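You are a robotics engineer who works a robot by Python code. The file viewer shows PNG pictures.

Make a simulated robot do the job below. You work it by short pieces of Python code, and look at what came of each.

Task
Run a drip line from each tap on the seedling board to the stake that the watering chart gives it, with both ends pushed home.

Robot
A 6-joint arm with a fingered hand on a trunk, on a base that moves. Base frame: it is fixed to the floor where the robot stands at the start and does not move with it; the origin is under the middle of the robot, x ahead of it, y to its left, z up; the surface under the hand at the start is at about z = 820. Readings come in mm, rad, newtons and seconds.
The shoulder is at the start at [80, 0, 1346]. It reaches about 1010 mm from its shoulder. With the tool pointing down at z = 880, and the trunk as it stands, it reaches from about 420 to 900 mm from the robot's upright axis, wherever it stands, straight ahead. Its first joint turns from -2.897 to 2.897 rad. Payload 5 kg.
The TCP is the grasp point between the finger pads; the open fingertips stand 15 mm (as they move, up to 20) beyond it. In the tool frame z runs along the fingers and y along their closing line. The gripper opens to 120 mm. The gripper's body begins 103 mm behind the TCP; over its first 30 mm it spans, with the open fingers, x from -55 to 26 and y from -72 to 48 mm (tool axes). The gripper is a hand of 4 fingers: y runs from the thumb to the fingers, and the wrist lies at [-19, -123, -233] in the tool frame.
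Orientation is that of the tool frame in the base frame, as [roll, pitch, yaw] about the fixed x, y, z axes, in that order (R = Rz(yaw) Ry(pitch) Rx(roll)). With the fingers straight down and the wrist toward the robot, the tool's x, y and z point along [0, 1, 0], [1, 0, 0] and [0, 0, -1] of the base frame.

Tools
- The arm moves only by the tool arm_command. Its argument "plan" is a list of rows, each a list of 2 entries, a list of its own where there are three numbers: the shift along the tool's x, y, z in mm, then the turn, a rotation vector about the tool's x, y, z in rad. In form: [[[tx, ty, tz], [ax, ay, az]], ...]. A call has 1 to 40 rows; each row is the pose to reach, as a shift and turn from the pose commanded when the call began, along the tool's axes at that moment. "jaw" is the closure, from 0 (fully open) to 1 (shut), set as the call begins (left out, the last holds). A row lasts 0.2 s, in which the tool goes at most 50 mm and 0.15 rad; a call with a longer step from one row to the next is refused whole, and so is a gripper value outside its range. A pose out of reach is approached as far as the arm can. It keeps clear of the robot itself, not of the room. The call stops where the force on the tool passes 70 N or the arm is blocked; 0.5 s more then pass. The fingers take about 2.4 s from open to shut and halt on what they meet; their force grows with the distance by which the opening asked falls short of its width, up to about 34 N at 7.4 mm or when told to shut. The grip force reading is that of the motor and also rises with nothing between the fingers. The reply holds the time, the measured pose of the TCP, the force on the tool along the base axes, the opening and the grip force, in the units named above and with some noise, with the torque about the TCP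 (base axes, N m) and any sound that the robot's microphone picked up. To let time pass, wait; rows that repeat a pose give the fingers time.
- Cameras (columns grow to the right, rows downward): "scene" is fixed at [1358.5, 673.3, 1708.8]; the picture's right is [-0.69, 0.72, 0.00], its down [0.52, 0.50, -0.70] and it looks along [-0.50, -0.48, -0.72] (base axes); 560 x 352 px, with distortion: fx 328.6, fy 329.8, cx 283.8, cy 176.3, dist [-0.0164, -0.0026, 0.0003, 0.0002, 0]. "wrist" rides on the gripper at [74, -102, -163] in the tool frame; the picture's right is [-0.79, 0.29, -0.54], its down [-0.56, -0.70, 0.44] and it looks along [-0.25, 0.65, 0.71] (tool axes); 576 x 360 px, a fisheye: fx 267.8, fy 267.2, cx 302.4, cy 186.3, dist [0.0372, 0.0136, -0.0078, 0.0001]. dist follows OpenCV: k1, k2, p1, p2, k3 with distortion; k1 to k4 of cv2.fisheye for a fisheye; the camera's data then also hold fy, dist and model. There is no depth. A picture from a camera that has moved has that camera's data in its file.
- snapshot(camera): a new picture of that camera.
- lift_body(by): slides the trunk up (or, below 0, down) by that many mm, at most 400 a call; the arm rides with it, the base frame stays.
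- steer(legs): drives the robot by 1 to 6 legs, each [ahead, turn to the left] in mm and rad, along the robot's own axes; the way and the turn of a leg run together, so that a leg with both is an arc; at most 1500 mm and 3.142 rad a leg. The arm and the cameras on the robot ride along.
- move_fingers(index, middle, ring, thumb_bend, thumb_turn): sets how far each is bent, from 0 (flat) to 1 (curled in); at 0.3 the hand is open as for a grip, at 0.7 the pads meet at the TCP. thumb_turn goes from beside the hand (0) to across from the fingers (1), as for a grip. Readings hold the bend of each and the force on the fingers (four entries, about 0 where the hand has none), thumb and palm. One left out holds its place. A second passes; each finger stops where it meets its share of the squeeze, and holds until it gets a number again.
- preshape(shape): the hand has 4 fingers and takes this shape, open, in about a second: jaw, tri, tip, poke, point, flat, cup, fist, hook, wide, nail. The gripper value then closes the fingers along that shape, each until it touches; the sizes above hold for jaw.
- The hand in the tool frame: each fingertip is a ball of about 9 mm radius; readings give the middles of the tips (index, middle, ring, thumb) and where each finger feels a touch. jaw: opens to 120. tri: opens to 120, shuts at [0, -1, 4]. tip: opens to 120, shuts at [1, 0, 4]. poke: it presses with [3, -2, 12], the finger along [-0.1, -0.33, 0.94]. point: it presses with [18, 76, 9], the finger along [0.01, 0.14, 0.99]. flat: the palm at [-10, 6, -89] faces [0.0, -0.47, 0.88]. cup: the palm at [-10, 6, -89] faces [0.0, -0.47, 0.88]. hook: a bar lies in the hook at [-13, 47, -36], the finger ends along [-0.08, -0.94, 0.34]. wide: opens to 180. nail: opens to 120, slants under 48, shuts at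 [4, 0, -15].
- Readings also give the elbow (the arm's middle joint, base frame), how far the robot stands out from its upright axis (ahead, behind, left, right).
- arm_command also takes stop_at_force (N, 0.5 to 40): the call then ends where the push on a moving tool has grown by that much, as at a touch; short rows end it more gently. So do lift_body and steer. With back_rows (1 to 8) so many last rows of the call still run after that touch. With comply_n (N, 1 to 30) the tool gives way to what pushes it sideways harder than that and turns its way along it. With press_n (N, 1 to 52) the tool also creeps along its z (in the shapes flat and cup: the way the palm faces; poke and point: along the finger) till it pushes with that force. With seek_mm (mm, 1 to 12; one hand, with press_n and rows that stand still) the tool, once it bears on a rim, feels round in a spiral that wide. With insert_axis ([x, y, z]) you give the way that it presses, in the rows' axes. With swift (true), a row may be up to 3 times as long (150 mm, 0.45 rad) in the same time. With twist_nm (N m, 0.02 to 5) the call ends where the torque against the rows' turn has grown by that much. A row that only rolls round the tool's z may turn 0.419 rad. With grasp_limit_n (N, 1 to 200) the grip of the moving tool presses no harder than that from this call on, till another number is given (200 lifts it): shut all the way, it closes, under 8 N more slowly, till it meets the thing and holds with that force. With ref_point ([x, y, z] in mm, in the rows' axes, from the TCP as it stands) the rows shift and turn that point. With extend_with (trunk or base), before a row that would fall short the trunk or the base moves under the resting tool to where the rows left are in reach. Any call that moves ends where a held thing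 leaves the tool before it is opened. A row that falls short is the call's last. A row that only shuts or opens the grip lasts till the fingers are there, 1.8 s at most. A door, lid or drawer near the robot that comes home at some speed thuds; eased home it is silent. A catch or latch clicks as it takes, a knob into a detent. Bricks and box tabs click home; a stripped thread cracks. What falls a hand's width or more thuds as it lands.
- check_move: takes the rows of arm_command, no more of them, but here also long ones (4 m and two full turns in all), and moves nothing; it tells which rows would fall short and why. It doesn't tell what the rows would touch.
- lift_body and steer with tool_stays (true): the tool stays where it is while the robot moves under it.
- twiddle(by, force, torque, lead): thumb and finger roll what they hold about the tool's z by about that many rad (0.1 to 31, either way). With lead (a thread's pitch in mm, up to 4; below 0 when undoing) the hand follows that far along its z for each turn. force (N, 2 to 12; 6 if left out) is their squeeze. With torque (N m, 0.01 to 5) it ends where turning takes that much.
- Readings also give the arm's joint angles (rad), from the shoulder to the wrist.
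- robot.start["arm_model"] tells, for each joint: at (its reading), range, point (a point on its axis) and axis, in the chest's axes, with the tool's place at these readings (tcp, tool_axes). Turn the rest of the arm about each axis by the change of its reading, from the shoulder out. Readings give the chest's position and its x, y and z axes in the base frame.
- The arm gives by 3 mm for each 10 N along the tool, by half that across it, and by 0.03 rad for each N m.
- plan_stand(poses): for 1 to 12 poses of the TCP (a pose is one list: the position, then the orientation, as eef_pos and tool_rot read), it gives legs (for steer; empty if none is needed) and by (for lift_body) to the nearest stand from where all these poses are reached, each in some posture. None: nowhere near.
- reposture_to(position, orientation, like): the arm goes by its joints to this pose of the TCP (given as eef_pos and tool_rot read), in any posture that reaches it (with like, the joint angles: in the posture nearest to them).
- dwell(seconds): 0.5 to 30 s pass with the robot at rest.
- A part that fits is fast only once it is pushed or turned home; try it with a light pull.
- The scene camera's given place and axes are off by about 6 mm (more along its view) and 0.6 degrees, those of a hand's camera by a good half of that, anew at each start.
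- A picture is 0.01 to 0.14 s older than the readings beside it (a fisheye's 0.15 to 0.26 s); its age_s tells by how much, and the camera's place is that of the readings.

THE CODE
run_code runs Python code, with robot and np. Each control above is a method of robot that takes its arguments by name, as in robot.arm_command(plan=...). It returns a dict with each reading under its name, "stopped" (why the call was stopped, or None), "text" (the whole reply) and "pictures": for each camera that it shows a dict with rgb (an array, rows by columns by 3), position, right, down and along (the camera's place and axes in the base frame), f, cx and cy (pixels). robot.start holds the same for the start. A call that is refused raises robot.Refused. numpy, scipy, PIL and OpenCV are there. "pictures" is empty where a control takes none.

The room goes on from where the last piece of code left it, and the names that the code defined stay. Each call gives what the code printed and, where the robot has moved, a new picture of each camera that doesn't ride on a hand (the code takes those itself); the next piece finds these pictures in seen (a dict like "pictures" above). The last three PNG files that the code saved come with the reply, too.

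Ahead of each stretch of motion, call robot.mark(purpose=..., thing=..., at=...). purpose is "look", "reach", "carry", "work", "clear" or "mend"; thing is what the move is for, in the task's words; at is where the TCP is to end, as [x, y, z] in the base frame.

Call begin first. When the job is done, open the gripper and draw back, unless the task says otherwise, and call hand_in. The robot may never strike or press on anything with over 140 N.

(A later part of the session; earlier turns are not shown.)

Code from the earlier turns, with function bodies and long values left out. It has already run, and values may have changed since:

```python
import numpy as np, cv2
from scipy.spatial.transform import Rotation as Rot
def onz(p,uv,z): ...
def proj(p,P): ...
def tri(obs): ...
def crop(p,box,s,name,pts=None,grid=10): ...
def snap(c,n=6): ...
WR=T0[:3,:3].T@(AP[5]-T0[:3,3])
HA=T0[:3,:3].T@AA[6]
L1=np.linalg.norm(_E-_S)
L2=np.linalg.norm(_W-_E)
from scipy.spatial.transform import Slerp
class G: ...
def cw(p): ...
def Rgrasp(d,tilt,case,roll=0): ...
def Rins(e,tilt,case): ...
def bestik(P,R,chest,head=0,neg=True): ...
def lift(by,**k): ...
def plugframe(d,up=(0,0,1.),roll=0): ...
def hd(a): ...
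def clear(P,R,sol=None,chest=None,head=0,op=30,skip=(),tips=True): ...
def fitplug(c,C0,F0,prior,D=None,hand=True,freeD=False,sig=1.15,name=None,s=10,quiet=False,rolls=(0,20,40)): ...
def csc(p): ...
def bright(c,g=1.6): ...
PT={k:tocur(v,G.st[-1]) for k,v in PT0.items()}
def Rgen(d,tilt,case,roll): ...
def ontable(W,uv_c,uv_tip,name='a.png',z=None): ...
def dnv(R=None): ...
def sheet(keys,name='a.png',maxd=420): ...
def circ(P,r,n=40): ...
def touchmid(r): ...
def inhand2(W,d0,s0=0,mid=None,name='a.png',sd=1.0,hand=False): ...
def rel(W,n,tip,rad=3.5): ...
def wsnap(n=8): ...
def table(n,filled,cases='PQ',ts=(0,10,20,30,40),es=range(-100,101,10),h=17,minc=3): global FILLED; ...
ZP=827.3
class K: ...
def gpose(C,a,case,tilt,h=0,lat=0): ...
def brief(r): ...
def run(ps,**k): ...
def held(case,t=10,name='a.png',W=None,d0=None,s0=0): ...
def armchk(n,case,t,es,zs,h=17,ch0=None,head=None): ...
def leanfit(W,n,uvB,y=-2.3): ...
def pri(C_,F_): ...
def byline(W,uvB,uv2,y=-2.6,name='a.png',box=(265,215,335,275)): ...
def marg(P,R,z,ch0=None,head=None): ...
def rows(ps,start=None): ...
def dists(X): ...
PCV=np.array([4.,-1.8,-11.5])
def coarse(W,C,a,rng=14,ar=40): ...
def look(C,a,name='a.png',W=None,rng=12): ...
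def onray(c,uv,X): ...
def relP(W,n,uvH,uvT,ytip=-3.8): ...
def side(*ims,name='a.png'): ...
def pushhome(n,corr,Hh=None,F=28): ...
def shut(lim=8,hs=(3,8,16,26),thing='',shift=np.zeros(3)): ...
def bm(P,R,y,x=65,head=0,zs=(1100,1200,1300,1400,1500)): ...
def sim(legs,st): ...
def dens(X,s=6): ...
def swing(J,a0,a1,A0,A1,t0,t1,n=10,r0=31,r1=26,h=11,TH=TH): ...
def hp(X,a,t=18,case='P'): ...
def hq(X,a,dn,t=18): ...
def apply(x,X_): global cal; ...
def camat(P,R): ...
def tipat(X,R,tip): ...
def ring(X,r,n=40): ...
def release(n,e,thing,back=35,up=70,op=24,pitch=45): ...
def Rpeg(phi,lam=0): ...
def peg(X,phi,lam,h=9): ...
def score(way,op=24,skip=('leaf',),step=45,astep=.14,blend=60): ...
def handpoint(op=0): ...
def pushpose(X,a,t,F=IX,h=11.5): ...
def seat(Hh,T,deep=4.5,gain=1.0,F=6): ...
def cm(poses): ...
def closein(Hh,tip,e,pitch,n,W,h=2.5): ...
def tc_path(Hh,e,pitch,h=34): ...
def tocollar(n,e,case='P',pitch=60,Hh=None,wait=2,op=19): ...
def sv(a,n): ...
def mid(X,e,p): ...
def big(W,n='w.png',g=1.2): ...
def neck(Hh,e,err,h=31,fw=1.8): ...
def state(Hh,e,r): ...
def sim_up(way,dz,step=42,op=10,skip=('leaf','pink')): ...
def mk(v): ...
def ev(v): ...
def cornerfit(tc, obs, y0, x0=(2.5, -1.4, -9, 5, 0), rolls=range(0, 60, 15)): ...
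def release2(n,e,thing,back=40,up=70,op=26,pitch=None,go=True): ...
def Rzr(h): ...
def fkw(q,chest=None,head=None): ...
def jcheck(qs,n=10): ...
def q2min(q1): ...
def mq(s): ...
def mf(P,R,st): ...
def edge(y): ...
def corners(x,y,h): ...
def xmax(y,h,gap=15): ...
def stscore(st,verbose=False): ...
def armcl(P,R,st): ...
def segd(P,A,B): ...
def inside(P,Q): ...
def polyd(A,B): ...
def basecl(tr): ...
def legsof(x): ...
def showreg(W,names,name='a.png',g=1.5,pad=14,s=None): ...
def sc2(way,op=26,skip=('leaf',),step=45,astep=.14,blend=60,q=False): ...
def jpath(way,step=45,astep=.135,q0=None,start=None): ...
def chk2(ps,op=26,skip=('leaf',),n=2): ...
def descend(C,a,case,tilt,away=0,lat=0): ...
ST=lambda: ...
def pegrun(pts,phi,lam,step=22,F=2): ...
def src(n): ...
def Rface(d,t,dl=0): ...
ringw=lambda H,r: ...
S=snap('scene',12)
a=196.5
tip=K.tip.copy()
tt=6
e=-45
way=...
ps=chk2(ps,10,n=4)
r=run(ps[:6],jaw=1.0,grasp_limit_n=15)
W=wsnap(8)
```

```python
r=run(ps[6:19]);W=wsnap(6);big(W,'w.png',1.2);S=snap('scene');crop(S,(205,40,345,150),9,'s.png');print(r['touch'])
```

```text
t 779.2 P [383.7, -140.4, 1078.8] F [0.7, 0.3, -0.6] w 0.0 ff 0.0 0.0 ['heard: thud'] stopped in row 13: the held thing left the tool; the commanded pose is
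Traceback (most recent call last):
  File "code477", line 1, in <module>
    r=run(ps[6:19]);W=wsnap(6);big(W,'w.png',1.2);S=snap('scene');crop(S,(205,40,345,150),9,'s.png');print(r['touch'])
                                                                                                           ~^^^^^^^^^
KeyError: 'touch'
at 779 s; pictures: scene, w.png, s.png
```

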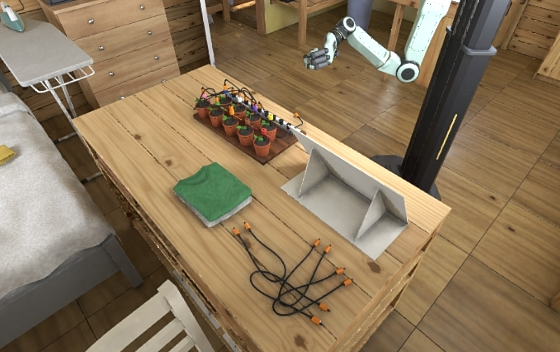

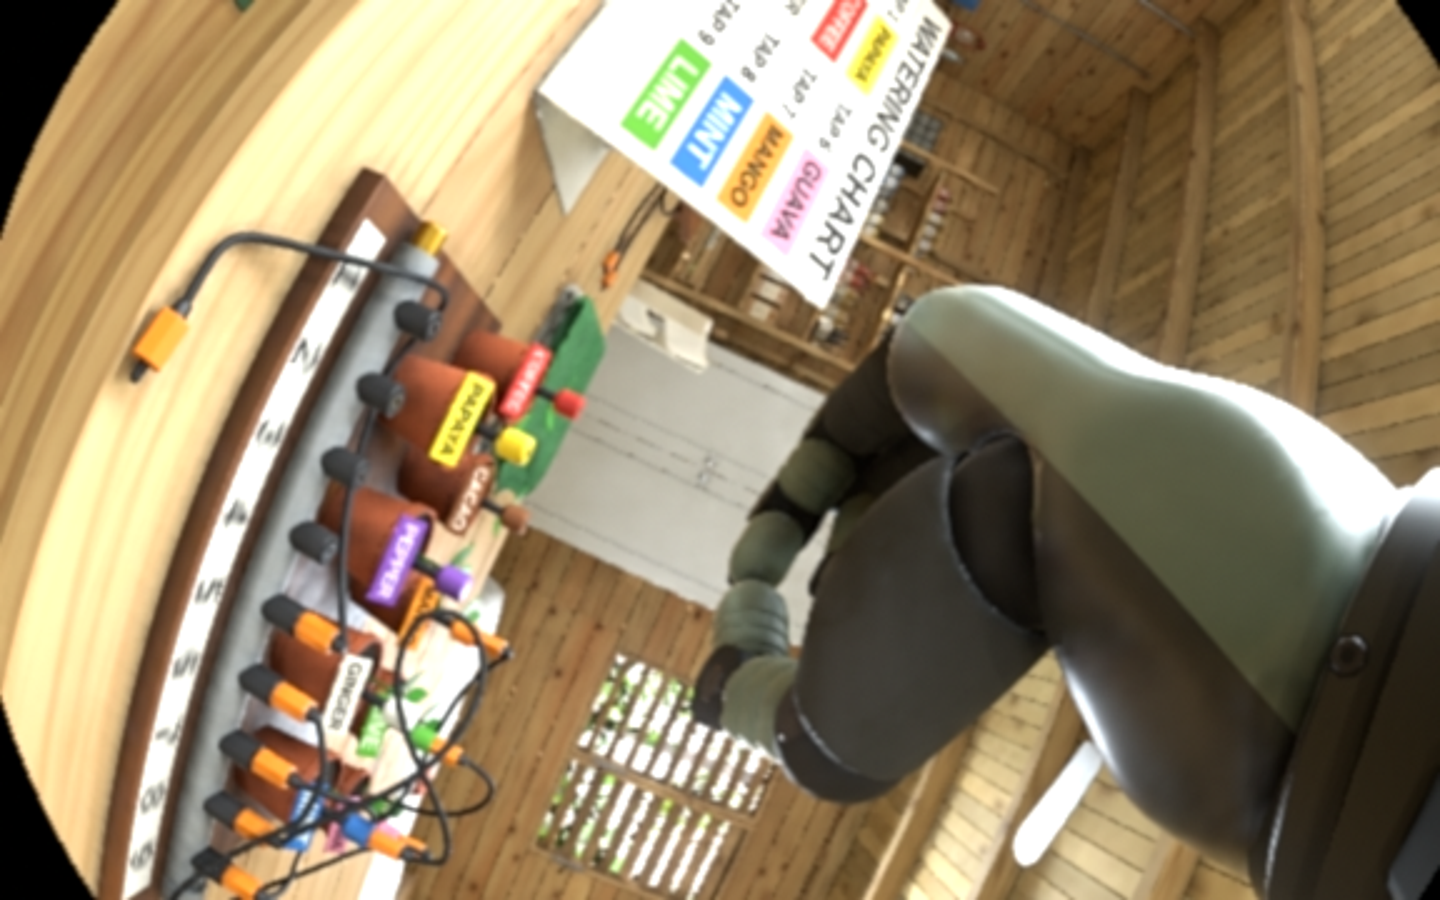

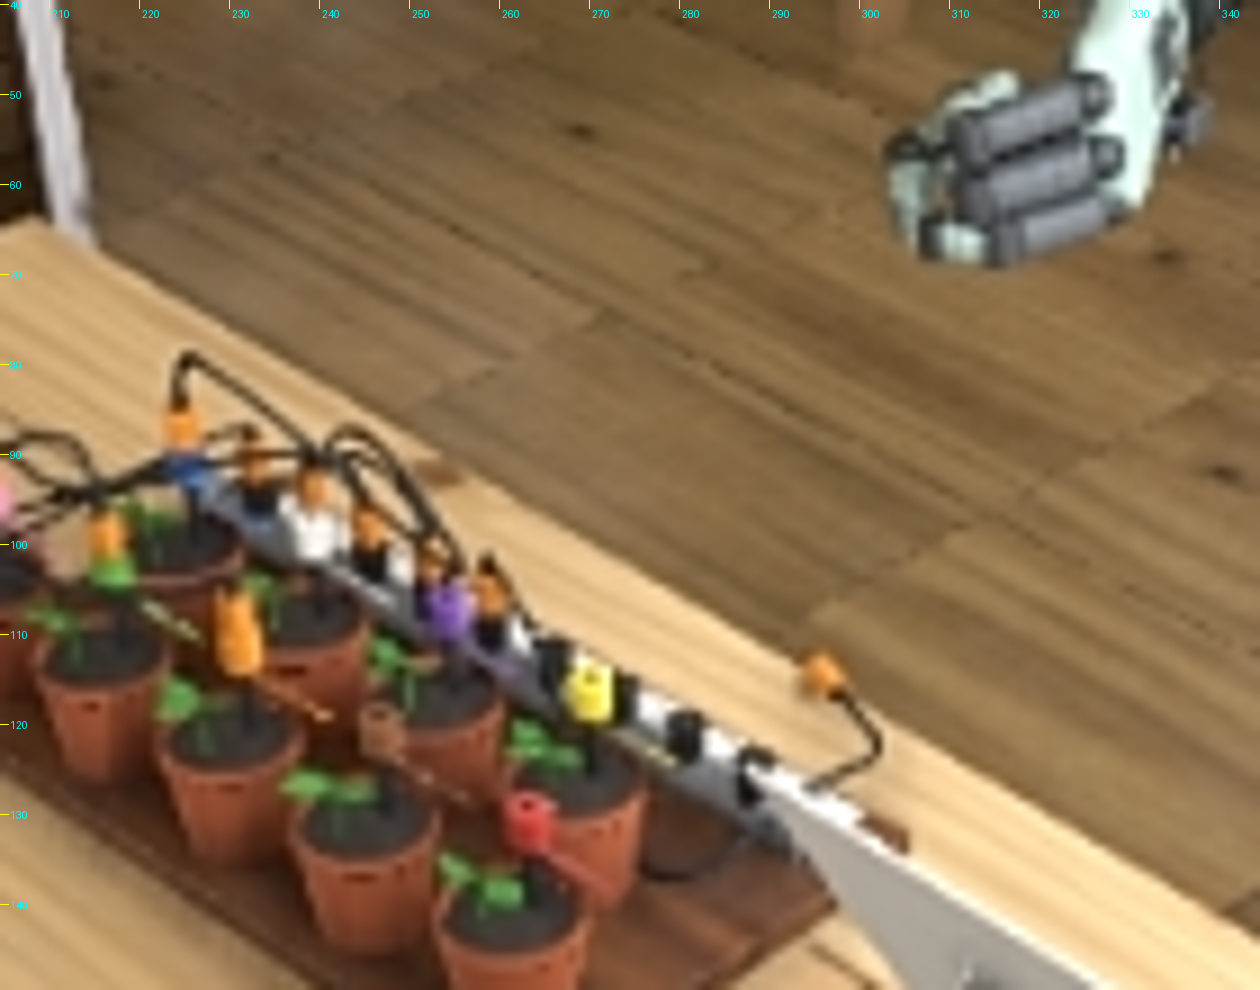

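```python
W=wsnap(12);K.W=W;c=cw(W);S=snap('scene',12);sc=csc(S)
crop(bright(W,1.1),(40,70,200,180),8,'w.png');crop(S,(270,100,315,145),22,'s.png')
print(tri([(c,(64.5,135.5)),(sc,(295.8,114.8))]))
print(tri([(c,(97,94.5)),(sc,(302.2,122.3))]))
for z in(828,850): print(onz(c,(64.5,135.5),z),onz(c,(54,152),z))
print(HA, WR)
```

```text
(array([ 403.36, -152.16,  829.86]), [array([0.2 , 2.16]), array([0.4 , 0.25])])
(array([422.43, -97.58, 825.66]), [array([-0.02,  1.18]), array([0.26, 0.12])])
[ 403.55 -150.41  828.  ] [ 399.37 -169.73  828.  ]
[ 382.08 -148.1   850.  ] [ 378.31 -165.55  850.  ]
[-0.   0.6  0.8] [ -19.51 -122.88 -233.02]
at 779 s; pictures: w.png, s.png
```

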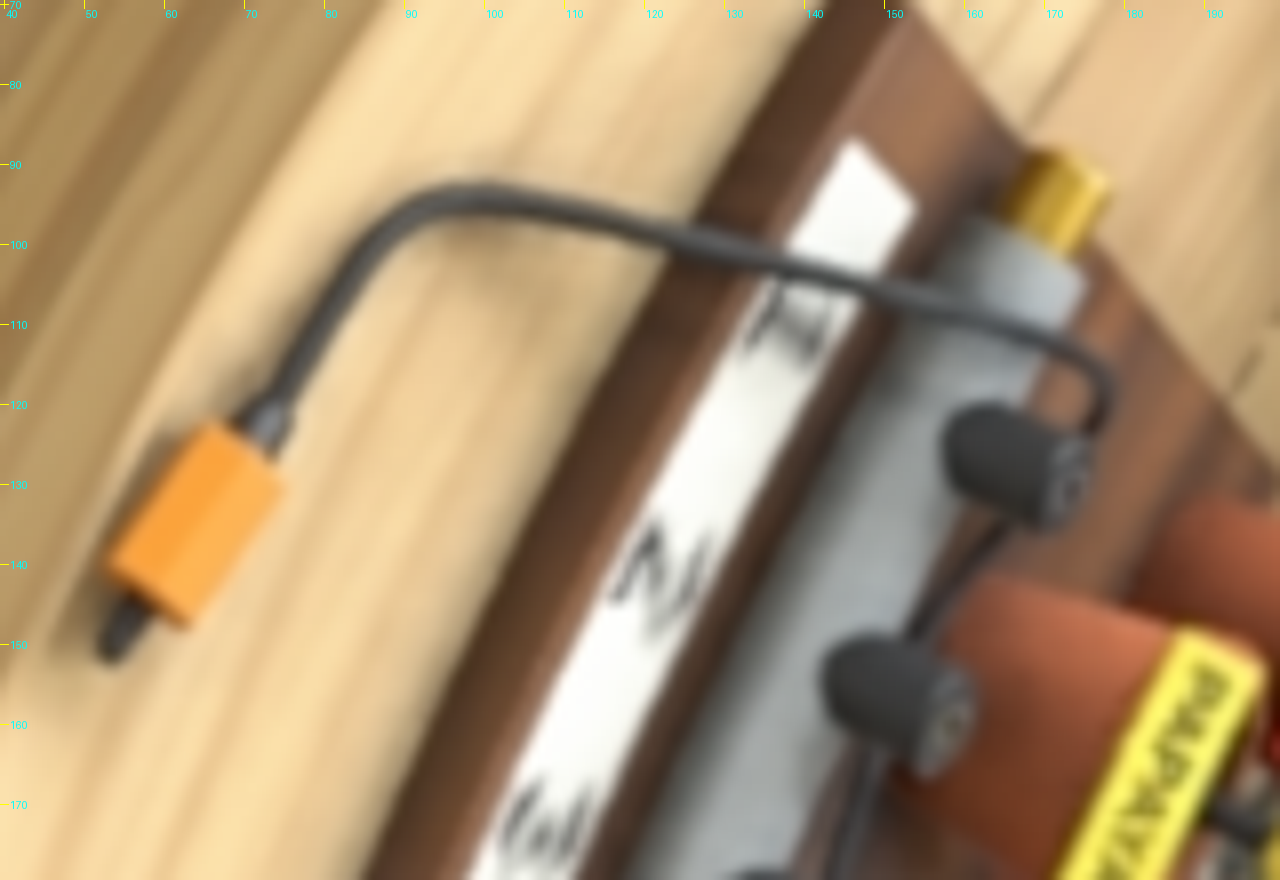

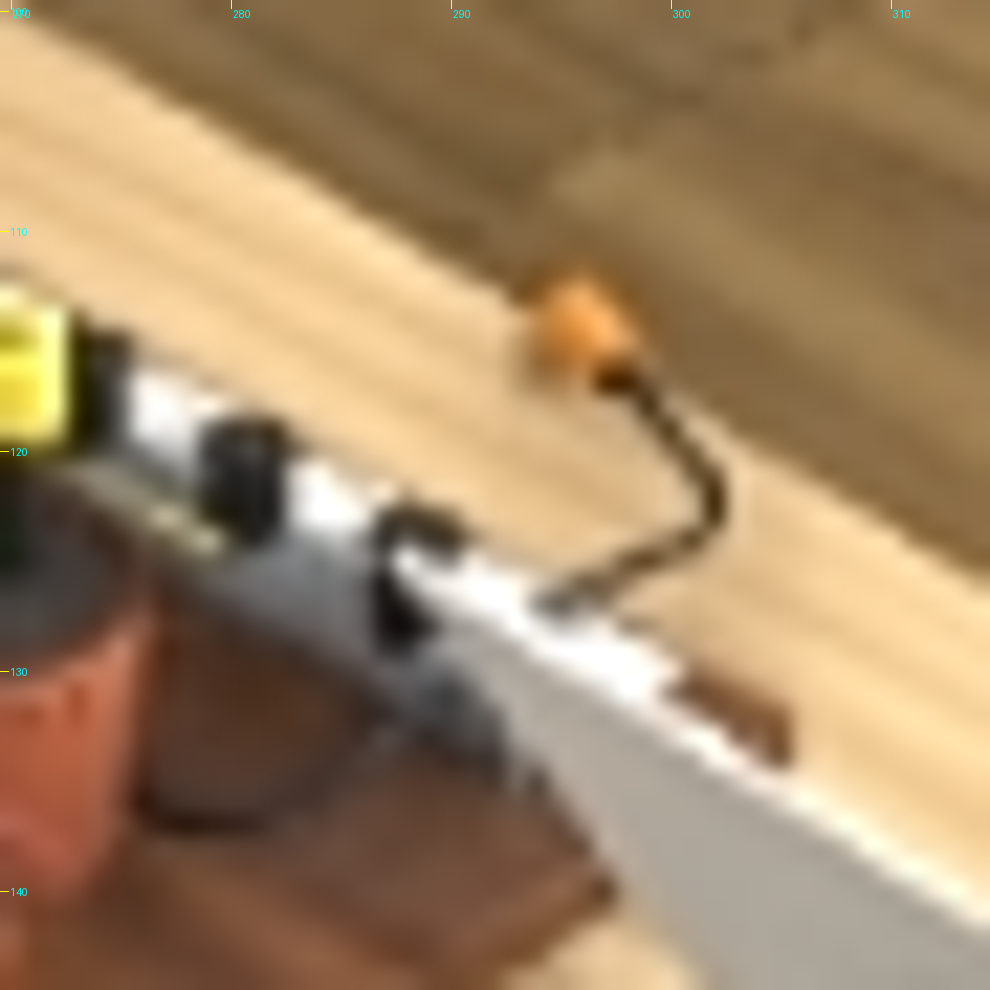

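```python
C,a=ontable(W,(64.5,135.5),(54,152));a%=360
st=ST();print(L1,L2)
for z in(1300,1340,1370,1398,1420,1450):
    s4=(st[0],st[1],st[2],z)
    print(z,[(t,[round(float(mf(*gpose(C,a,'P',t,h),s4)),2) for h in(-4,25)]) for t in(-10,0,10,20)])
for t in(0,10):
    g=gpose(C,a,'P',t);s=bestik(*g,G.chest,G.head);print(None if s is None else (s[0].round(2),clear(*g,s,G.chest,G.head,26)[:4]))
    print(robot.check_move(plan=rows([g]))['text'][:300])
```

```text
cost 0.105 [ 402.49 -150.11  827.33] heading -104.6 slope 0.03
408.93642537685486 342.06749334013017
1300 [(-10, [-0.31, -0.4]), (0, [-0.31, -0.39]), (10, [-0.29, -0.36]), (20, [-0.26, -0.33])]
1340 [(-10, [-0.18, -0.28]), (0, [-0.19, -0.28]), (10, [-0.17, -0.26]), (20, [-0.14, -0.23])]
1370 [(-10, [-0.05, -0.18]), (0, [-0.08, -0.18]), (10, [-0.07, -0.17]), (20, [-0.05, -0.14])]
1398 [(-10, [-1.0, -0.05]), (0, [0.08, -0.08]), (10, [0.01, -0.07]), (20, [-0.11, -0.05])]
1420 [(-10, [-1.0, -1.0]), (0, [-1.0, 0.03]), (10, [-1.0, 0.02]), (20, [-1.0, -0.09])]
1450 [(-10, [-1.0, -1.0]), (0, [-1.0, -1.0]), (10, [-1.0, -1.0]), (20, [-1.0, -1.0])]
(array([-0.31,  0.88,  0.  ,  0.44, -0.16, -1.95,  2.89]), [(17.3, 'board', 'hand'), (18.1, 'table', 'hand'), (52.8, 't3', 'hand'), (55.9, 't2', 'hand')])
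would fall short: row 1 (row 1: joint 5 at its end (1 is at the shoulder); short by 156.0 mm and 1.309 rad; another posture of the arm reaches the last pose; with extend_with the robot looks for a place from which the rows are in reach)
fingertips at the last pose, as now bent (base frame): [[392.0,
(array([-0.37,  0.83,  0.  ,  0.51, -0.27, -1.96,  2.99]), [(16.2, 'board', 'hand'), (17.4, 'table', 'hand'), (51.8, 't2', 'hand'), (53.1, 't3', 'hand')])
would fall short: row 1 (row 1: joint 5 at its end (1 is at the shoulder); short by 158.0 mm and 1.379 rad; another posture of the arm reaches the last pose; with extend_with the robot looks for a place from which the rows are in reach)
fingertips at the last pose, as now bent (base frame): [[392.0,
at 779 s; pictures: scene, a.png
```

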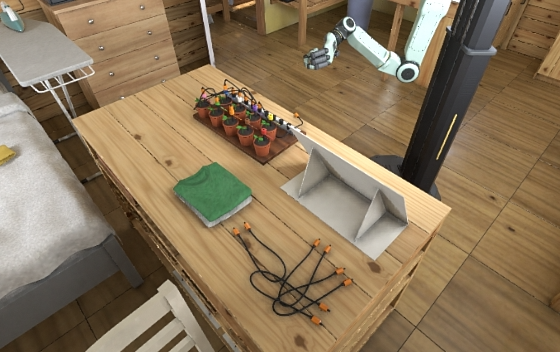

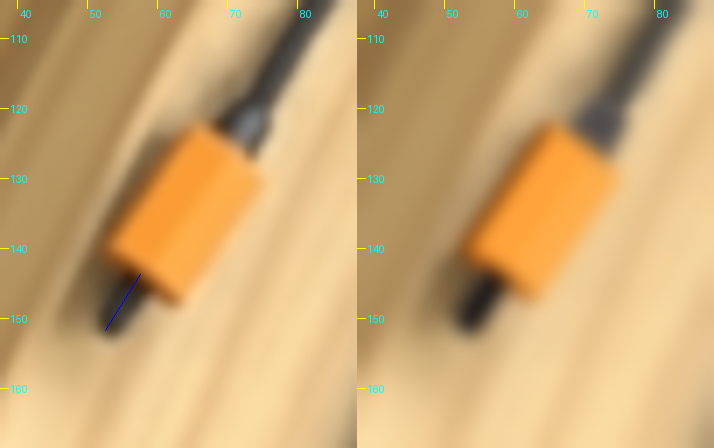

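```python
def hq2(X,a,dn,t,case='P',pc_=None):
    d=np.cos(np.radians(dn))*hd(a)+[0,0,-np.sin(np.radians(dn))];R=Rgen(d,t,case,0);return (np.array(X,float)-R@(PCV if pc_ is None else pc_),R)
X=np.array([385,-10,826.])
for z in(1398,1430,1460,1490):
    s4=(st[0],st[1],st[2],z)
    print(z,'Qpick',[round(float(mf(*gpose(C,a,'Q',0,h),s4)),2) for h in(-4,25)],'Qplace',[(a_,round(float(mf(*hq2(X,a_,0,-5,'Q'),s4)),2)) for a_ in(170,185)],
     'P',[(a_,dn,[round(float(mf(*hq2(X+[0,0,h],a_,dn,12),s4)),2) for h in(-5,25)]) for a_ in(185,205) for dn in(0,15)],'purple',[(e_,round(float(mf(*tipat(PT['purple']+[0,0,-8],Rins(e_,15,'P'),np.array([22,-3,-5.])),s4)),2)) for e_ in(-55,-40)])
```

```text
1398 Qpick [0.44, 0.45] Qplace [(170, 0.26), (185, 0.3)] P [(185, 0, [-0.05, -0.13]), (185, 15, [0.0, -0.07]), (205, 0, [-0.12, -0.21]), (205, 15, [-0.1, -0.18])] purple [(-55, 0.6), (-40, 0.45)]
1430 Qpick [0.44, 0.44] Qplace [(170, 0.33), (185, 0.29)] P [(185, 0, [0.05, -0.04]), (185, 15, [0.08, 0.01]), (205, 0, [-0.0, -0.11]), (205, 15, [-0.02, -0.1])] purple [(-55, 0.6), (-40, 0.31)]
1460 Qpick [0.44, 0.44] Qplace [(170, 0.37), (185, 0.29)] P [(185, 0, [0.16, 0.05]), (185, 15, [0.16, 0.08]), (205, 0, [0.14, -0.0]), (205, 15, [0.08, -0.02])] purple [(-55, 0.54), (-40, 0.16)]
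1490 Qpick [0.44, 0.44] Qplace [(170, 0.38), (185, 0.29)] P [(185, 0, [0.21, 0.16]), (185, 15, [0.25, 0.16]), (205, 0, [-1.0, 0.14]), (205, 15, [0.19, 0.08])] purple [(-55, 0.22), (-40, -0.01)]
at 779 s; pictures: none, as the robot has not moved
```

```python
X=np.array([376,-20,828.])
for z in(1398,1440):
    s4=(st[0],st[1],st[2],z)
    print(z,'Q',[(a_,round(float(mf(*hq2(X,a_,0,0,'Q'),s4)),2)) for a_ in(135,150,165)],'P',[(a_,[round(float(mf(*hq2(X+[0,0,h],a_,8,12),s4)),2) for h in(-5,25)]) for a_ in(150,165,180,195)])
hov=gpose(C,a,'Q',0,26,lat=-10)
sl=Slerp([0,1],Rot.from_matrix([G.cR,hov[1]]));print(Rot.from_matrix(G.cR.T@hov[1]).magnitude())
way=[(np.array([395,-148,930.]),sl(.75).as_matrix()),(hov[0]+[0,0,28],sl(.98).as_matrix()),hov]
ps=jpath(way,astep=.14);ps=chk2(ps,26,n=4);print(np.array([p[0] for p in ps]).round())
```

```text
1398 Q [(135, -0.09), (150, 0.02), (165, 0.15)] P [(150, [0.17, 0.1]), (165, [0.07, -0.0]), (180, [-0.02, -0.1]), (195, [-0.1, -0.18])]
1440 Q [(135, 0.01), (150, 0.12), (165, 0.25)] P [(150, [0.27, 0.2]), (165, [0.17, 0.09]), (180, [0.09, 0.01]), (195, [0.02, -0.07])]
1.7373639153853855
rows 16 marg 0.26 maxdq 0.14 [(39.4, 'board', 'hand', 15), (48.6, 'table', 'hand', 15), (58.5, 't3', 'hand', 15), (61.7, 't2', 'hand', 15)] ok
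[[ 385. -140. 1070.]
 [ 387. -140. 1053.]
 [ 389. -140. 1036.]
 [ 390. -141. 1020.]
 [ 390. -141. 1005.]
 [ 390. -142.  991.]
 [ 390. -142.  977.]
 [ 391. -143.  965.]
 [ 391. -144.  953.]
 [ 393. -146.  941.]
 [ 395. -148.  931.]
 [ 397. -151.  919.]
 [ 398. -153.  903.]
 [ 396. -153.  881.]
 [ 392. -151.  854.]
 [ 394. -152.  842.]]
at 779 s; pictures: scene
```

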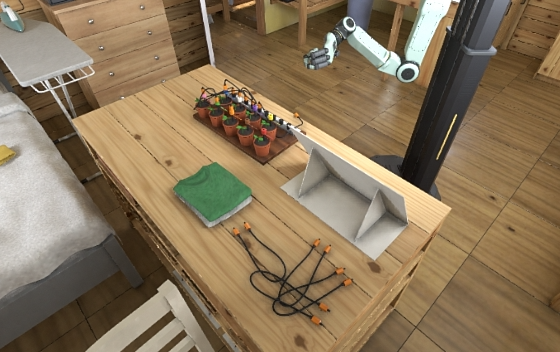

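```python
robot.mark(purpose='mend',thing="fallen plug of the drip line from tap 5",at=gpose(C,a,'Q',0)[0].round().tolist())
run(ps,jaw=1-24/120);W=wsnap(10);K.W=W;big(W,'w.png',1.1);C2,a2=look(C,a,W=W,rng=8);a2%=360;print(C2-C,a2-a)
```

```text
t 782.9 P [391.7, -153.0, 841.2] F [-0.2, 1.0, 0.1] w 23.3 ff 0.1 0.0 [] 
cost 0.063 [ 399.71 -151.51  827.34] heading -107.6 slope 0.05
[-2.79 -1.41  0.  ] -3.0168363853377684
at 783 s; pictures: scene, w.png, a.png
```

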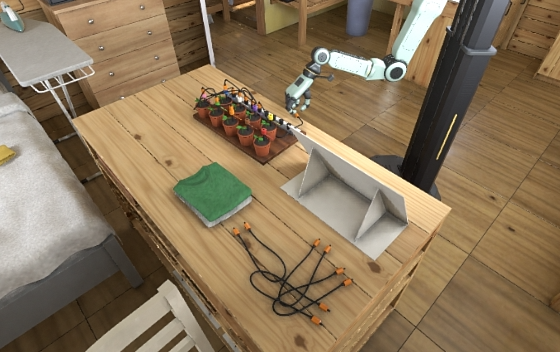

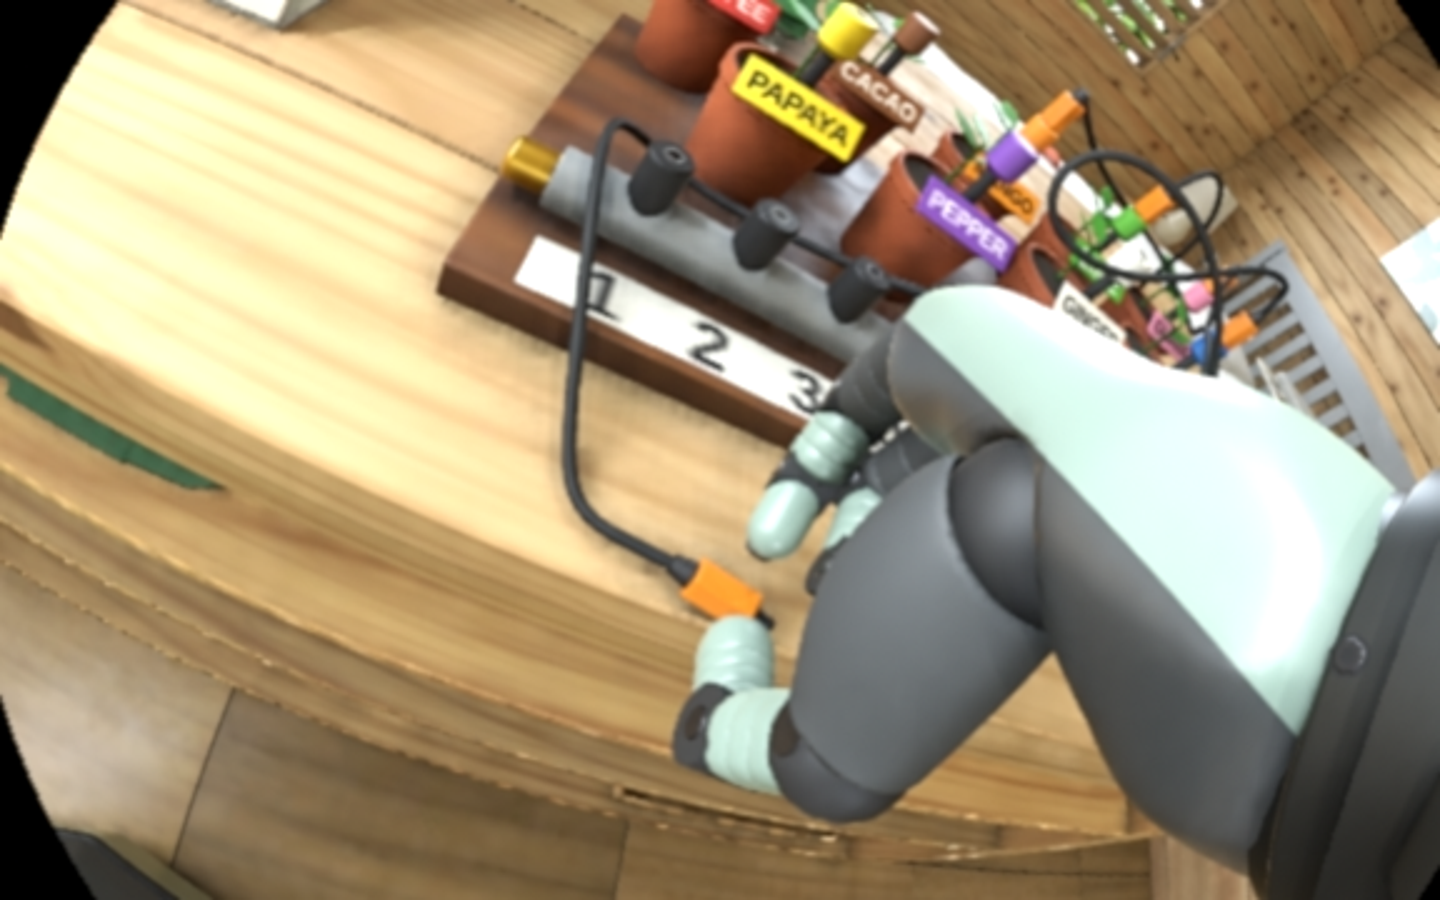

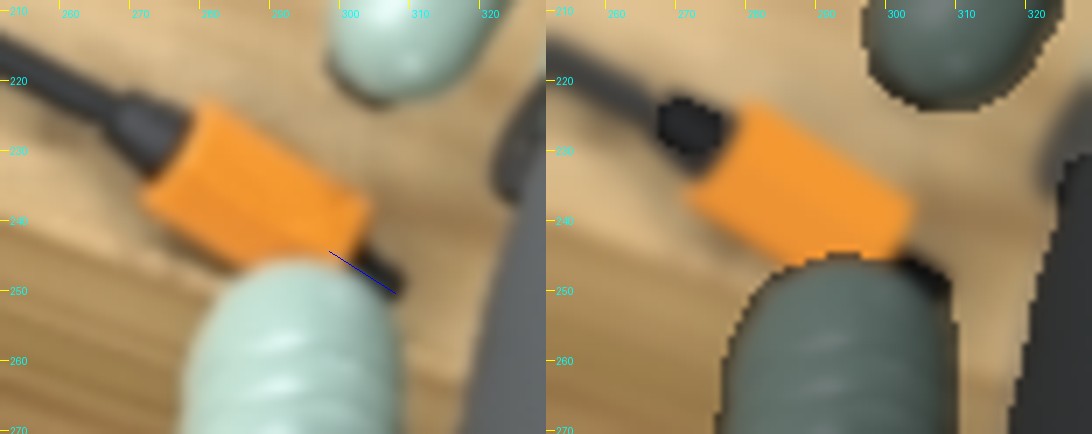

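```python
C=np.array([401.3,-151.8,ZP]);a=253
dz=descend(C,a,'Q',0)
```

```text
t 785.3 P [400.1, -154.3, 814.4] F [-0.8, -0.4, 1.6] w 23.6 ff 1.8 0.0 ['touch: [[8.3, 16.1, -5.6], -, -, -]'] stopped in row 8: the force on the tool changed by as much as was aske
touch [array([ 417.9, -151. ,  820.1]), None, None, None] dz -1.4
at 785 s; pictures: scene, w.png
```

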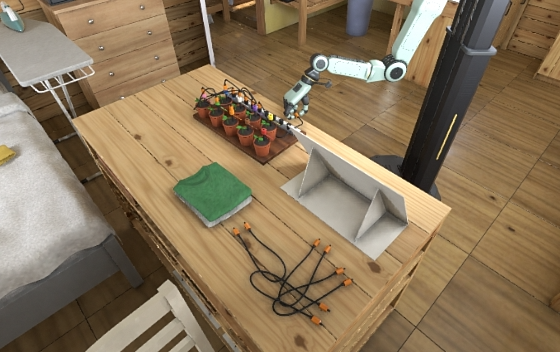

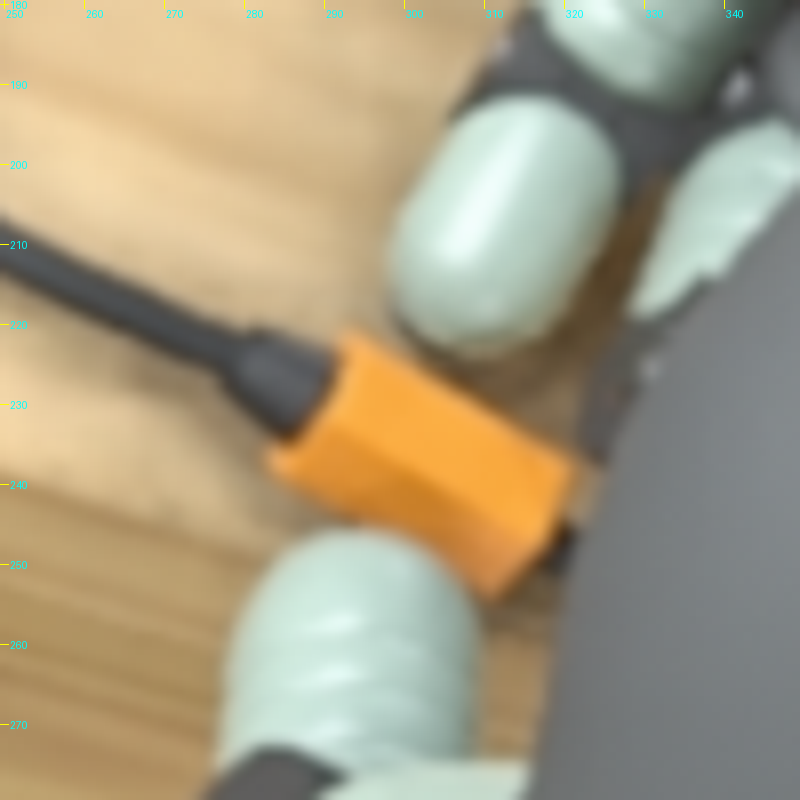

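```python
P=G.cP+[0,0,.3];R=G.cR.copy()
r=run([(P,R)]*4,jaw=1.0,grasp_limit_n=9);print(r['touch'])
way=[hq2((399,-150,836),252,0,0,'Q'),hq2((380,-110,840),222,0,0,'Q'),hq2((372,-60,838),188,0,0,'Q'),hq2((376,-22,830),158,0,0,'Q')]
robot.mark(purpose='mend',thing="fallen plug of the drip line from tap 5",at=way[-1][0].round().tolist())
ps=jpath(way,step=25,astep=.12);ps=chk2(ps,10,n=3);print(np.array([p[0]+p[1]@PCV for p in ps]).round())
r=run(ps);W=wsnap(8);K.W=W;big(W,'w.png',1.1);print(r.get('touch'))
```

```text
t 787.4 P [400.2, -154.3, 814.3] F [1.3, -0.1, 0.6] w 8.3 ff 7.2 7.0 ['mean force: [0.01, 0.05, 0.34]', 'touch: [[5.6, 5.6, -15.8], -, -, [3.7, -8.3, -17.8]]'] 
[[5.6, 5.6, -15.8], None, None, [3.7, -8.3, -17.8]]
rows 17 marg 0.09 maxdq 0.16 [(23.4, 'table', 'hand', 16), (31.1, 'board', 'hand', 0), (59.7, 't3', 'hand', 0)] ok
[[ 399. -150.  837.]
 [ 393. -141.  840.]
 [ 386. -131.  839.]
 [ 381. -122.  838.]
 [ 378. -114.  839.]
 [ 381. -109.  841.]
 [ 384. -101.  841.]
 [ 383.  -91.  840.]
 [ 379.  -82.  839.]
 [ 375.  -72.  839.]
 [ 372.  -62.  838.]
 [ 371.  -52.  837.]
 [ 372.  -43.  835.]
 [ 373.  -36.  833.]
 [ 375.  -29.  831.]
 [ 376.  -24.  830.]
 [ 376.  -22.  830.]]
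t 791.1 P [372.6, -23.4, 817.9] F [0.1, 0.4, -0.4] w 8.0 ff 6.7 6.8 ['touch: [[5.3, 3.9, -14.6], -, -, [3.9, -9.0, -17.2]]'] 
[[5.3, 3.9, -14.6], None, None, [3.9, -9.0, -17.2]]
at 791 s; pictures: scene, w.png
```

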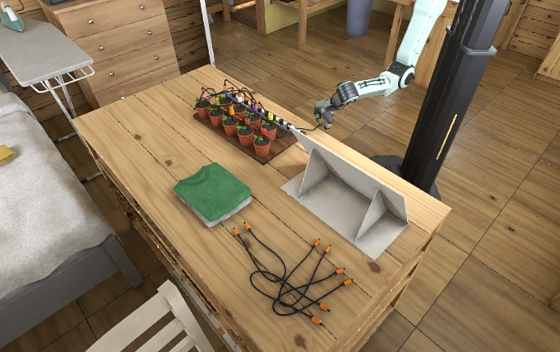

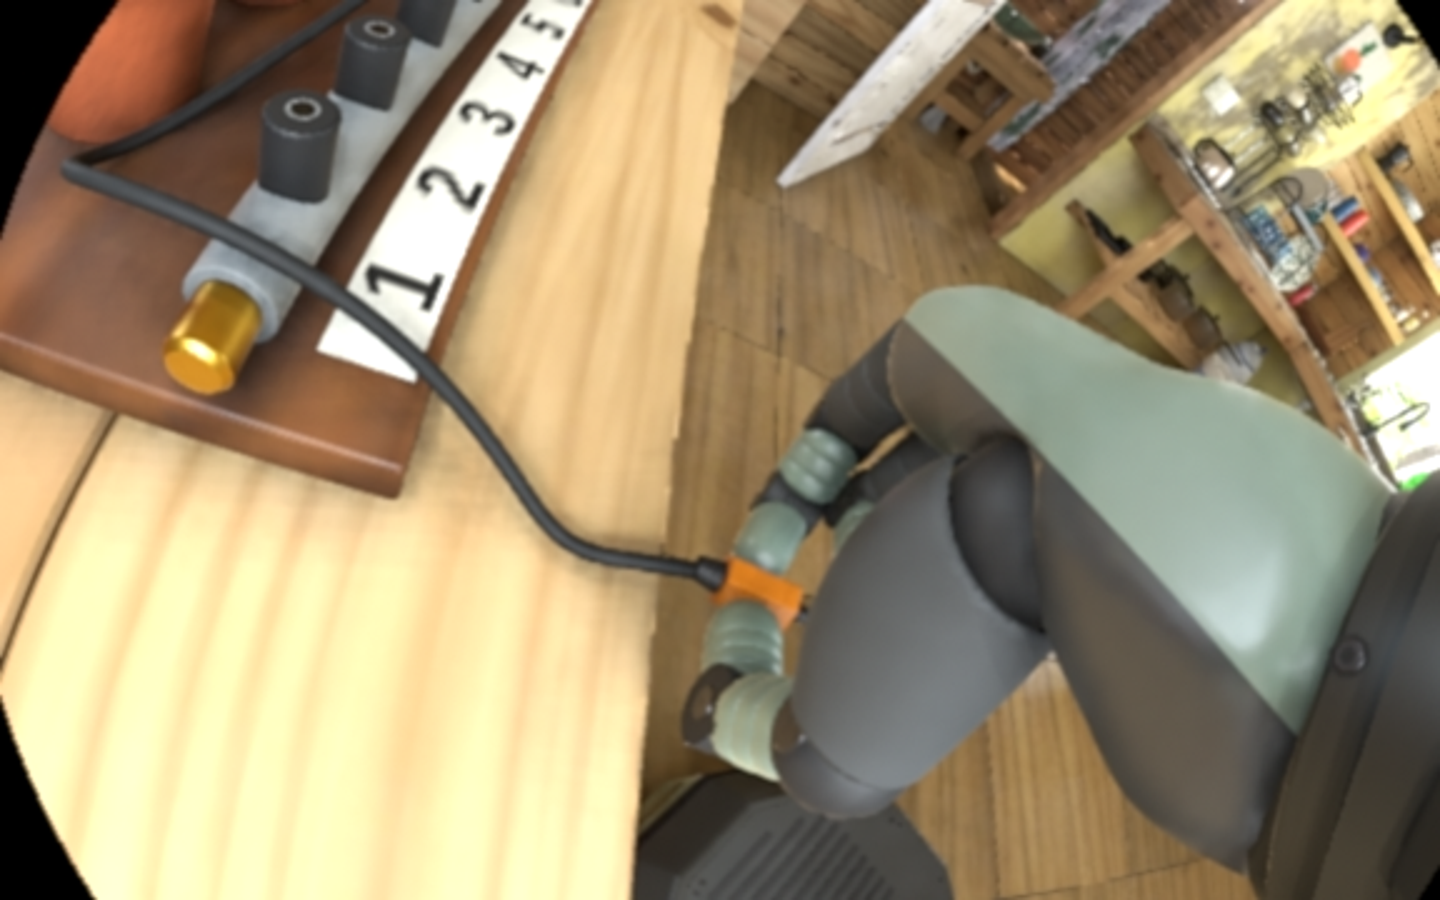

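```python
P=G.cP-[0,0,2.5];R=G.cR.copy()
robot.mark(purpose='mend',thing="fallen plug of the drip line from tap 5",at=(P+[0,0,55]).round().tolist())
r=run([(P,R),(P,R),(P+[0,0,3],R)],jaw=1-30/120)
lift(50)
W=wsnap(10);K.W=W;Wq=W;big(W,'w.png',1.1)
```

```text
t 792.1 P [372.9, -23.2, 819.1] F [0.0, 0.3, -0.1] w 22.4 ff 0.0 0.0 [] 
t 793.2 P [373.0, -23.6, 867.0] F [-0.4, -0.1, 0.0] w 30.3 ff 0.1 0.1 [] 
[-107.2, 214.1, 1448.4]
at 793 s; pictures: scene, w.png
```

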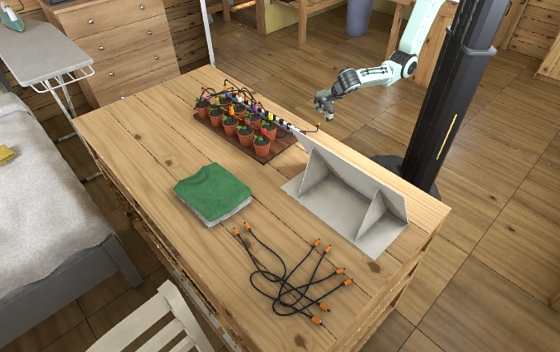

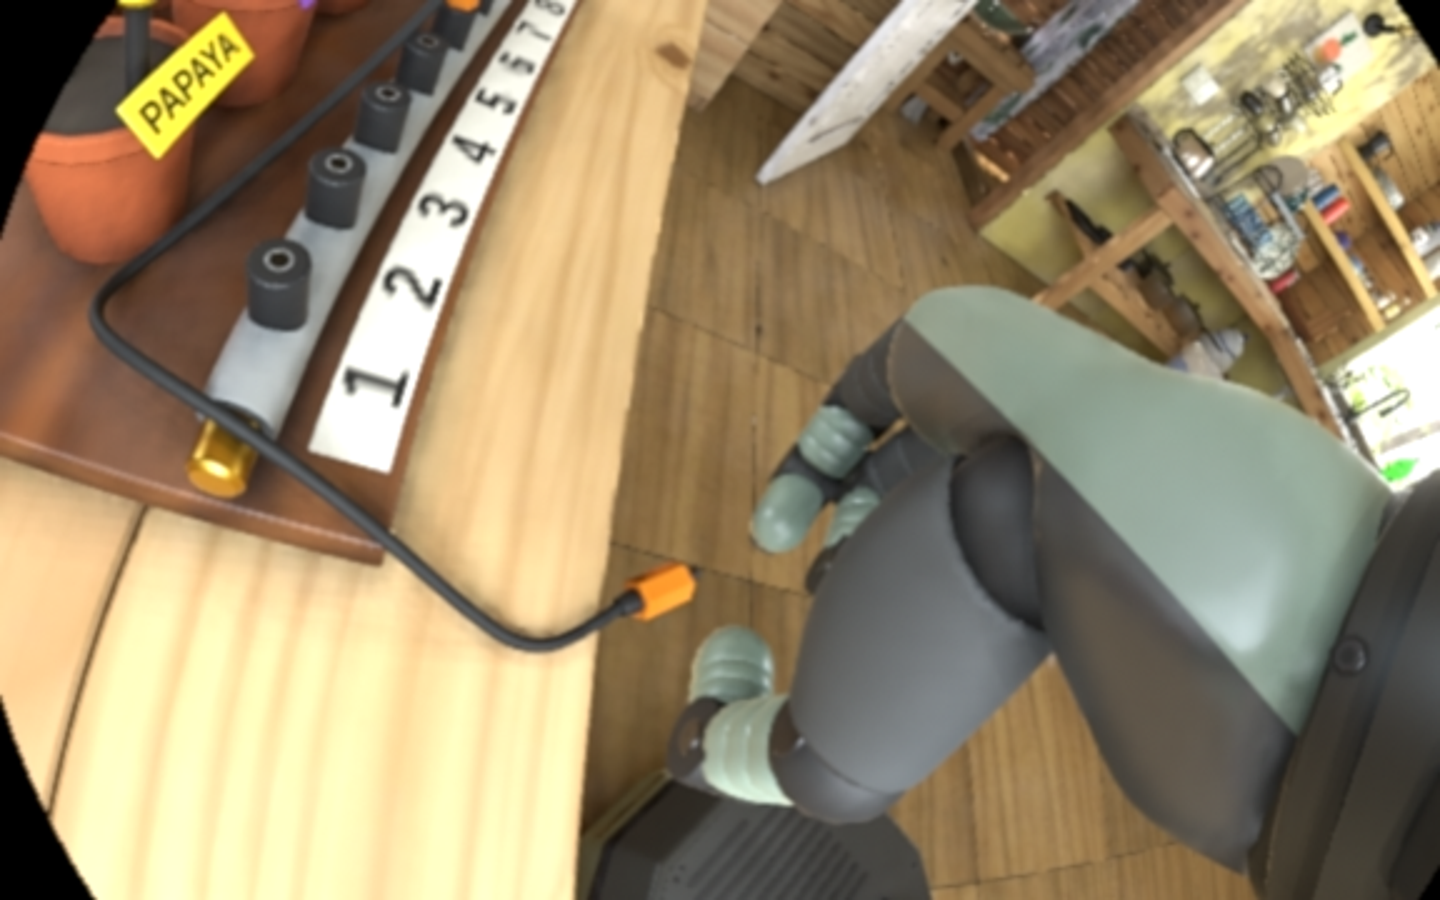

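```python
c=cw(W);S=snap('scene',12);sc=csc(S);crop(S,(300,112,335,145),26,'s.png')
def inair(W,uvc,uvt,C0,prior,name='a.png',hand=False,zt=None):
    c=cw(W);C0=onray(c,uvc,C0);T=onz(c,uvt,C0[2] if zt is None else zt)
    C,F,k=fitplug(c,C0,plugframe(T-C0),prior,name=name,quiet=True,sig=1.25,rolls=(0,20,40),s=9,hand=hand)
    d=F[:,0];print('cost %.3f'%k,C.round(1),'heading %.1f dn %.1f'%(np.degrees(np.arctan2(d[1],d[0]))%360,-np.degrees(np.arcsin(d[2]))));return C,F
C1,F1=inair(W,(265.5,236.3),(279.5,228.5),np.array([378,-20,822.]),lambda C,F:np.array([(C[2]-820)/10]),zt=817)
print(proj(sc,C1))
```

```text
cost 0.182 [381.8 -39.3 837.3] heading 220.1 dn 43.3
[318.35 121.58]
at 793 s; pictures: s.png, a.png
```

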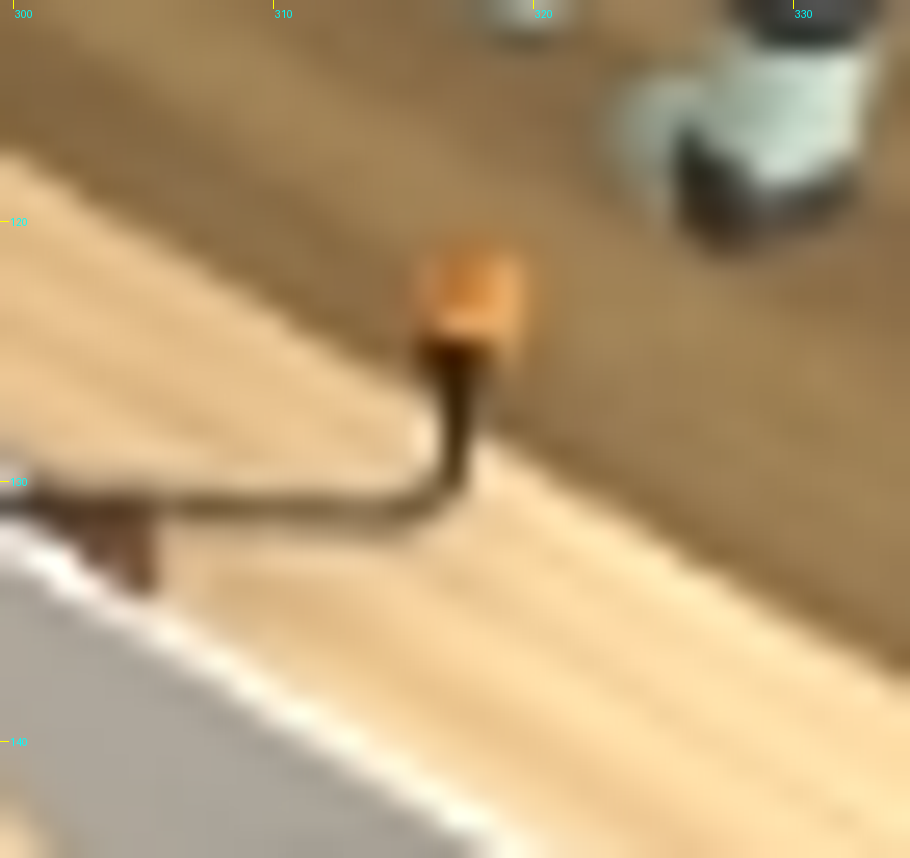

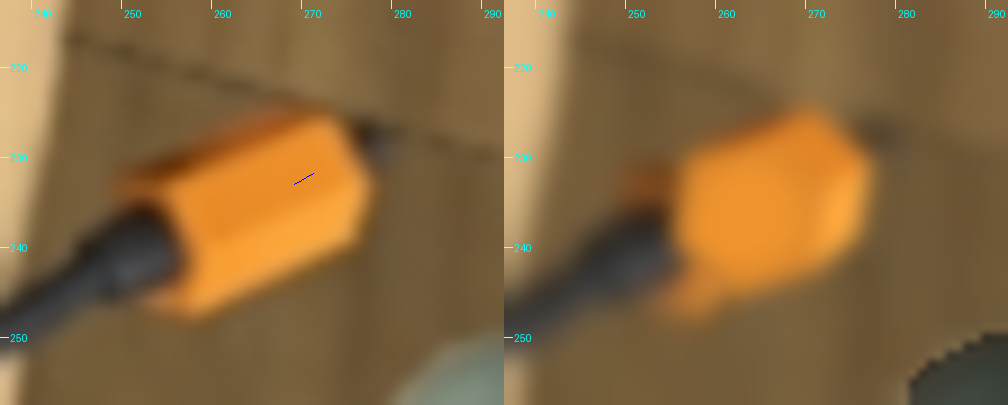

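```python
C0=tri([(c,(263.3,237)),(sc,(317.6,123))]);print(C0);C0=C0[0]
print(tri([(c,(215,259)),(sc,(316.3,130.6))]))
C1,F1=inair(W,(263.3,237),(279,228.5),C0,lambda C,F:np.r_[(C-C0)/3,(F[2,0]+.05)/.1],zt=C0[2]-1)
a1=np.degrees(np.arctan2(F1[1,0],F1[0,0]))%360;dn1=-np.degrees(np.arcsin(F1[2,0]))
st=ST()
for z in(1448,1470,1490,1510):
    s4=(st[0],st[1],st[2],z)
    print(z,[(t,[round(float(mf(*hq2(C1+[0,0,h],a1,dn1,t),s4)),2) for h in(-5,10,25)]) for t in(0,8,16)])
s=bestik(*hq2(C1,a1,dn1,10),np.array([st[0],st[1],1470]),G.head);print(s[0].round(2))
```

```text
(array([381.06, -41.67, 827.62]), [array([-0.61, -1.39]), array([0.29, 0.06])])
(array([420.45, -17.01, 820.19]), [array([-0.57, -1.31]), array([0.26, 0.05])])
cost 0.067 [383.  -40.1 831.4] heading 212.8 dn 5.7
1448 [(0, [0.01, -0.04, -0.08]), (8, [0.02, -0.04, -0.09]), (16, [0.06, -0.01, -0.07])]
1470 [(0, [0.09, 0.03, -0.02]), (8, [0.11, 0.05, -0.01]), (16, [0.11, 0.1, 0.02])]
1490 [(0, [0.17, 0.11, 0.05]), (8, [0.23, 0.14, 0.07]), (16, [-1.0, -1.0, 0.13])]
1510 [(0, [0.24, 0.2, 0.13]), (8, [-1.0, 0.16, 0.16]), (16, [-1.0, -1.0, -1.0])]
[-0.34  0.67  0.    0.64  0.27 -1.91 -2.58]
at 793 s; pictures: a.png
```

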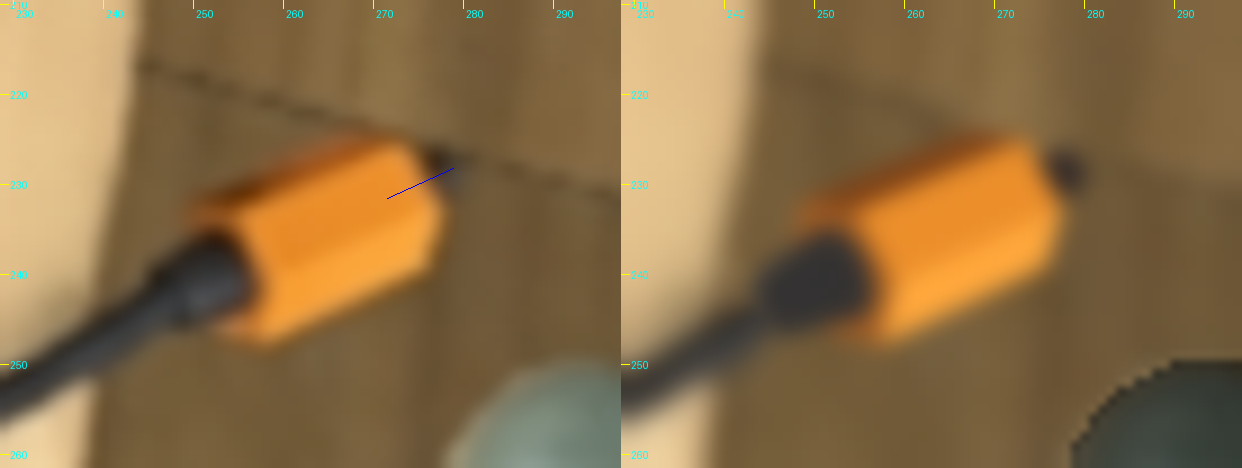

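```python
Cq=np.array([382.3,-40.7,829.5])
robot.mark(purpose='mend',thing="fallen plug of the drip line from tap 5",at=hq2(Cq,213,4,10)[0].round().tolist())
lift(34)
hov=hq2(Cq+[0,0,25]+9*hd(303),208,4,10)
way=[(np.array([378,-35,890.]),Rgrasp(95,0,'P')),(hov[0]+[0,0,18],Rgrasp(185,3,'P')),hov]
ps=jpath(way,astep=.145);ps=chk2(ps,26,n=4);print(np.array([p[0] for p in ps]).round().tolist())
```

```text
t 794.3 P [373.4, -21.7, 901.9] F [0.4, 0.1, -0.8] w 30.3 ff 0.1 0.0 [] 
[-106.2, 215.4, 1483.9]
rows 32 marg 0.08 maxdq 0.16 [(45.0, 'table', 'hand', 31), (55.3, 'board', 'hand', 22), (87.3, 't1', 'hand', 20), (95.6, 't2', 'hand', 31)] ok
[[373.0, -21.0, 896.0], [371.0, -18.0, 886.0], [370.0, -16.0, 878.0], [369.0, -12.0, 871.0], [368.0, -9.0, 867.0], [368.0, -7.0, 865.0], [369.0, -5.0, 865.0], [369.0, -4.0, 866.0], [370.0, -4.0, 869.0], [372.0, -6.0, 873.0], [373.0, -9.0, 877.0], [375.0, -14.0, 881.0], [376.0, -19.0, 885.0], [377.0, -24.0, 888.0], [378.0, -29.0, 890.0], [378.0, -34.0, 890.0], [378.0, -38.0, 888.0], [378.0, -41.0, 883.0], [378.0, -43.0, 876.0], [379.0, -45.0, 868.0], [379.0, -46.0, 860.0], [379.0, -47.0, 854.0], [379.0, -48.0, 851.0], [380.0, -48.0, 849.0], [380.0, -48.0, 850.0], [381.0, -47.0, 853.0], [383.0, -47.0, 858.0], [389.0, -45.0, 861.0], [395.0, -44.0, 857.0], [394.0, -45.0, 851.0], [391.0, -45.0, 845.0], [389.0, -45.0, 843.0]]
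at 794 s; pictures: scene
```

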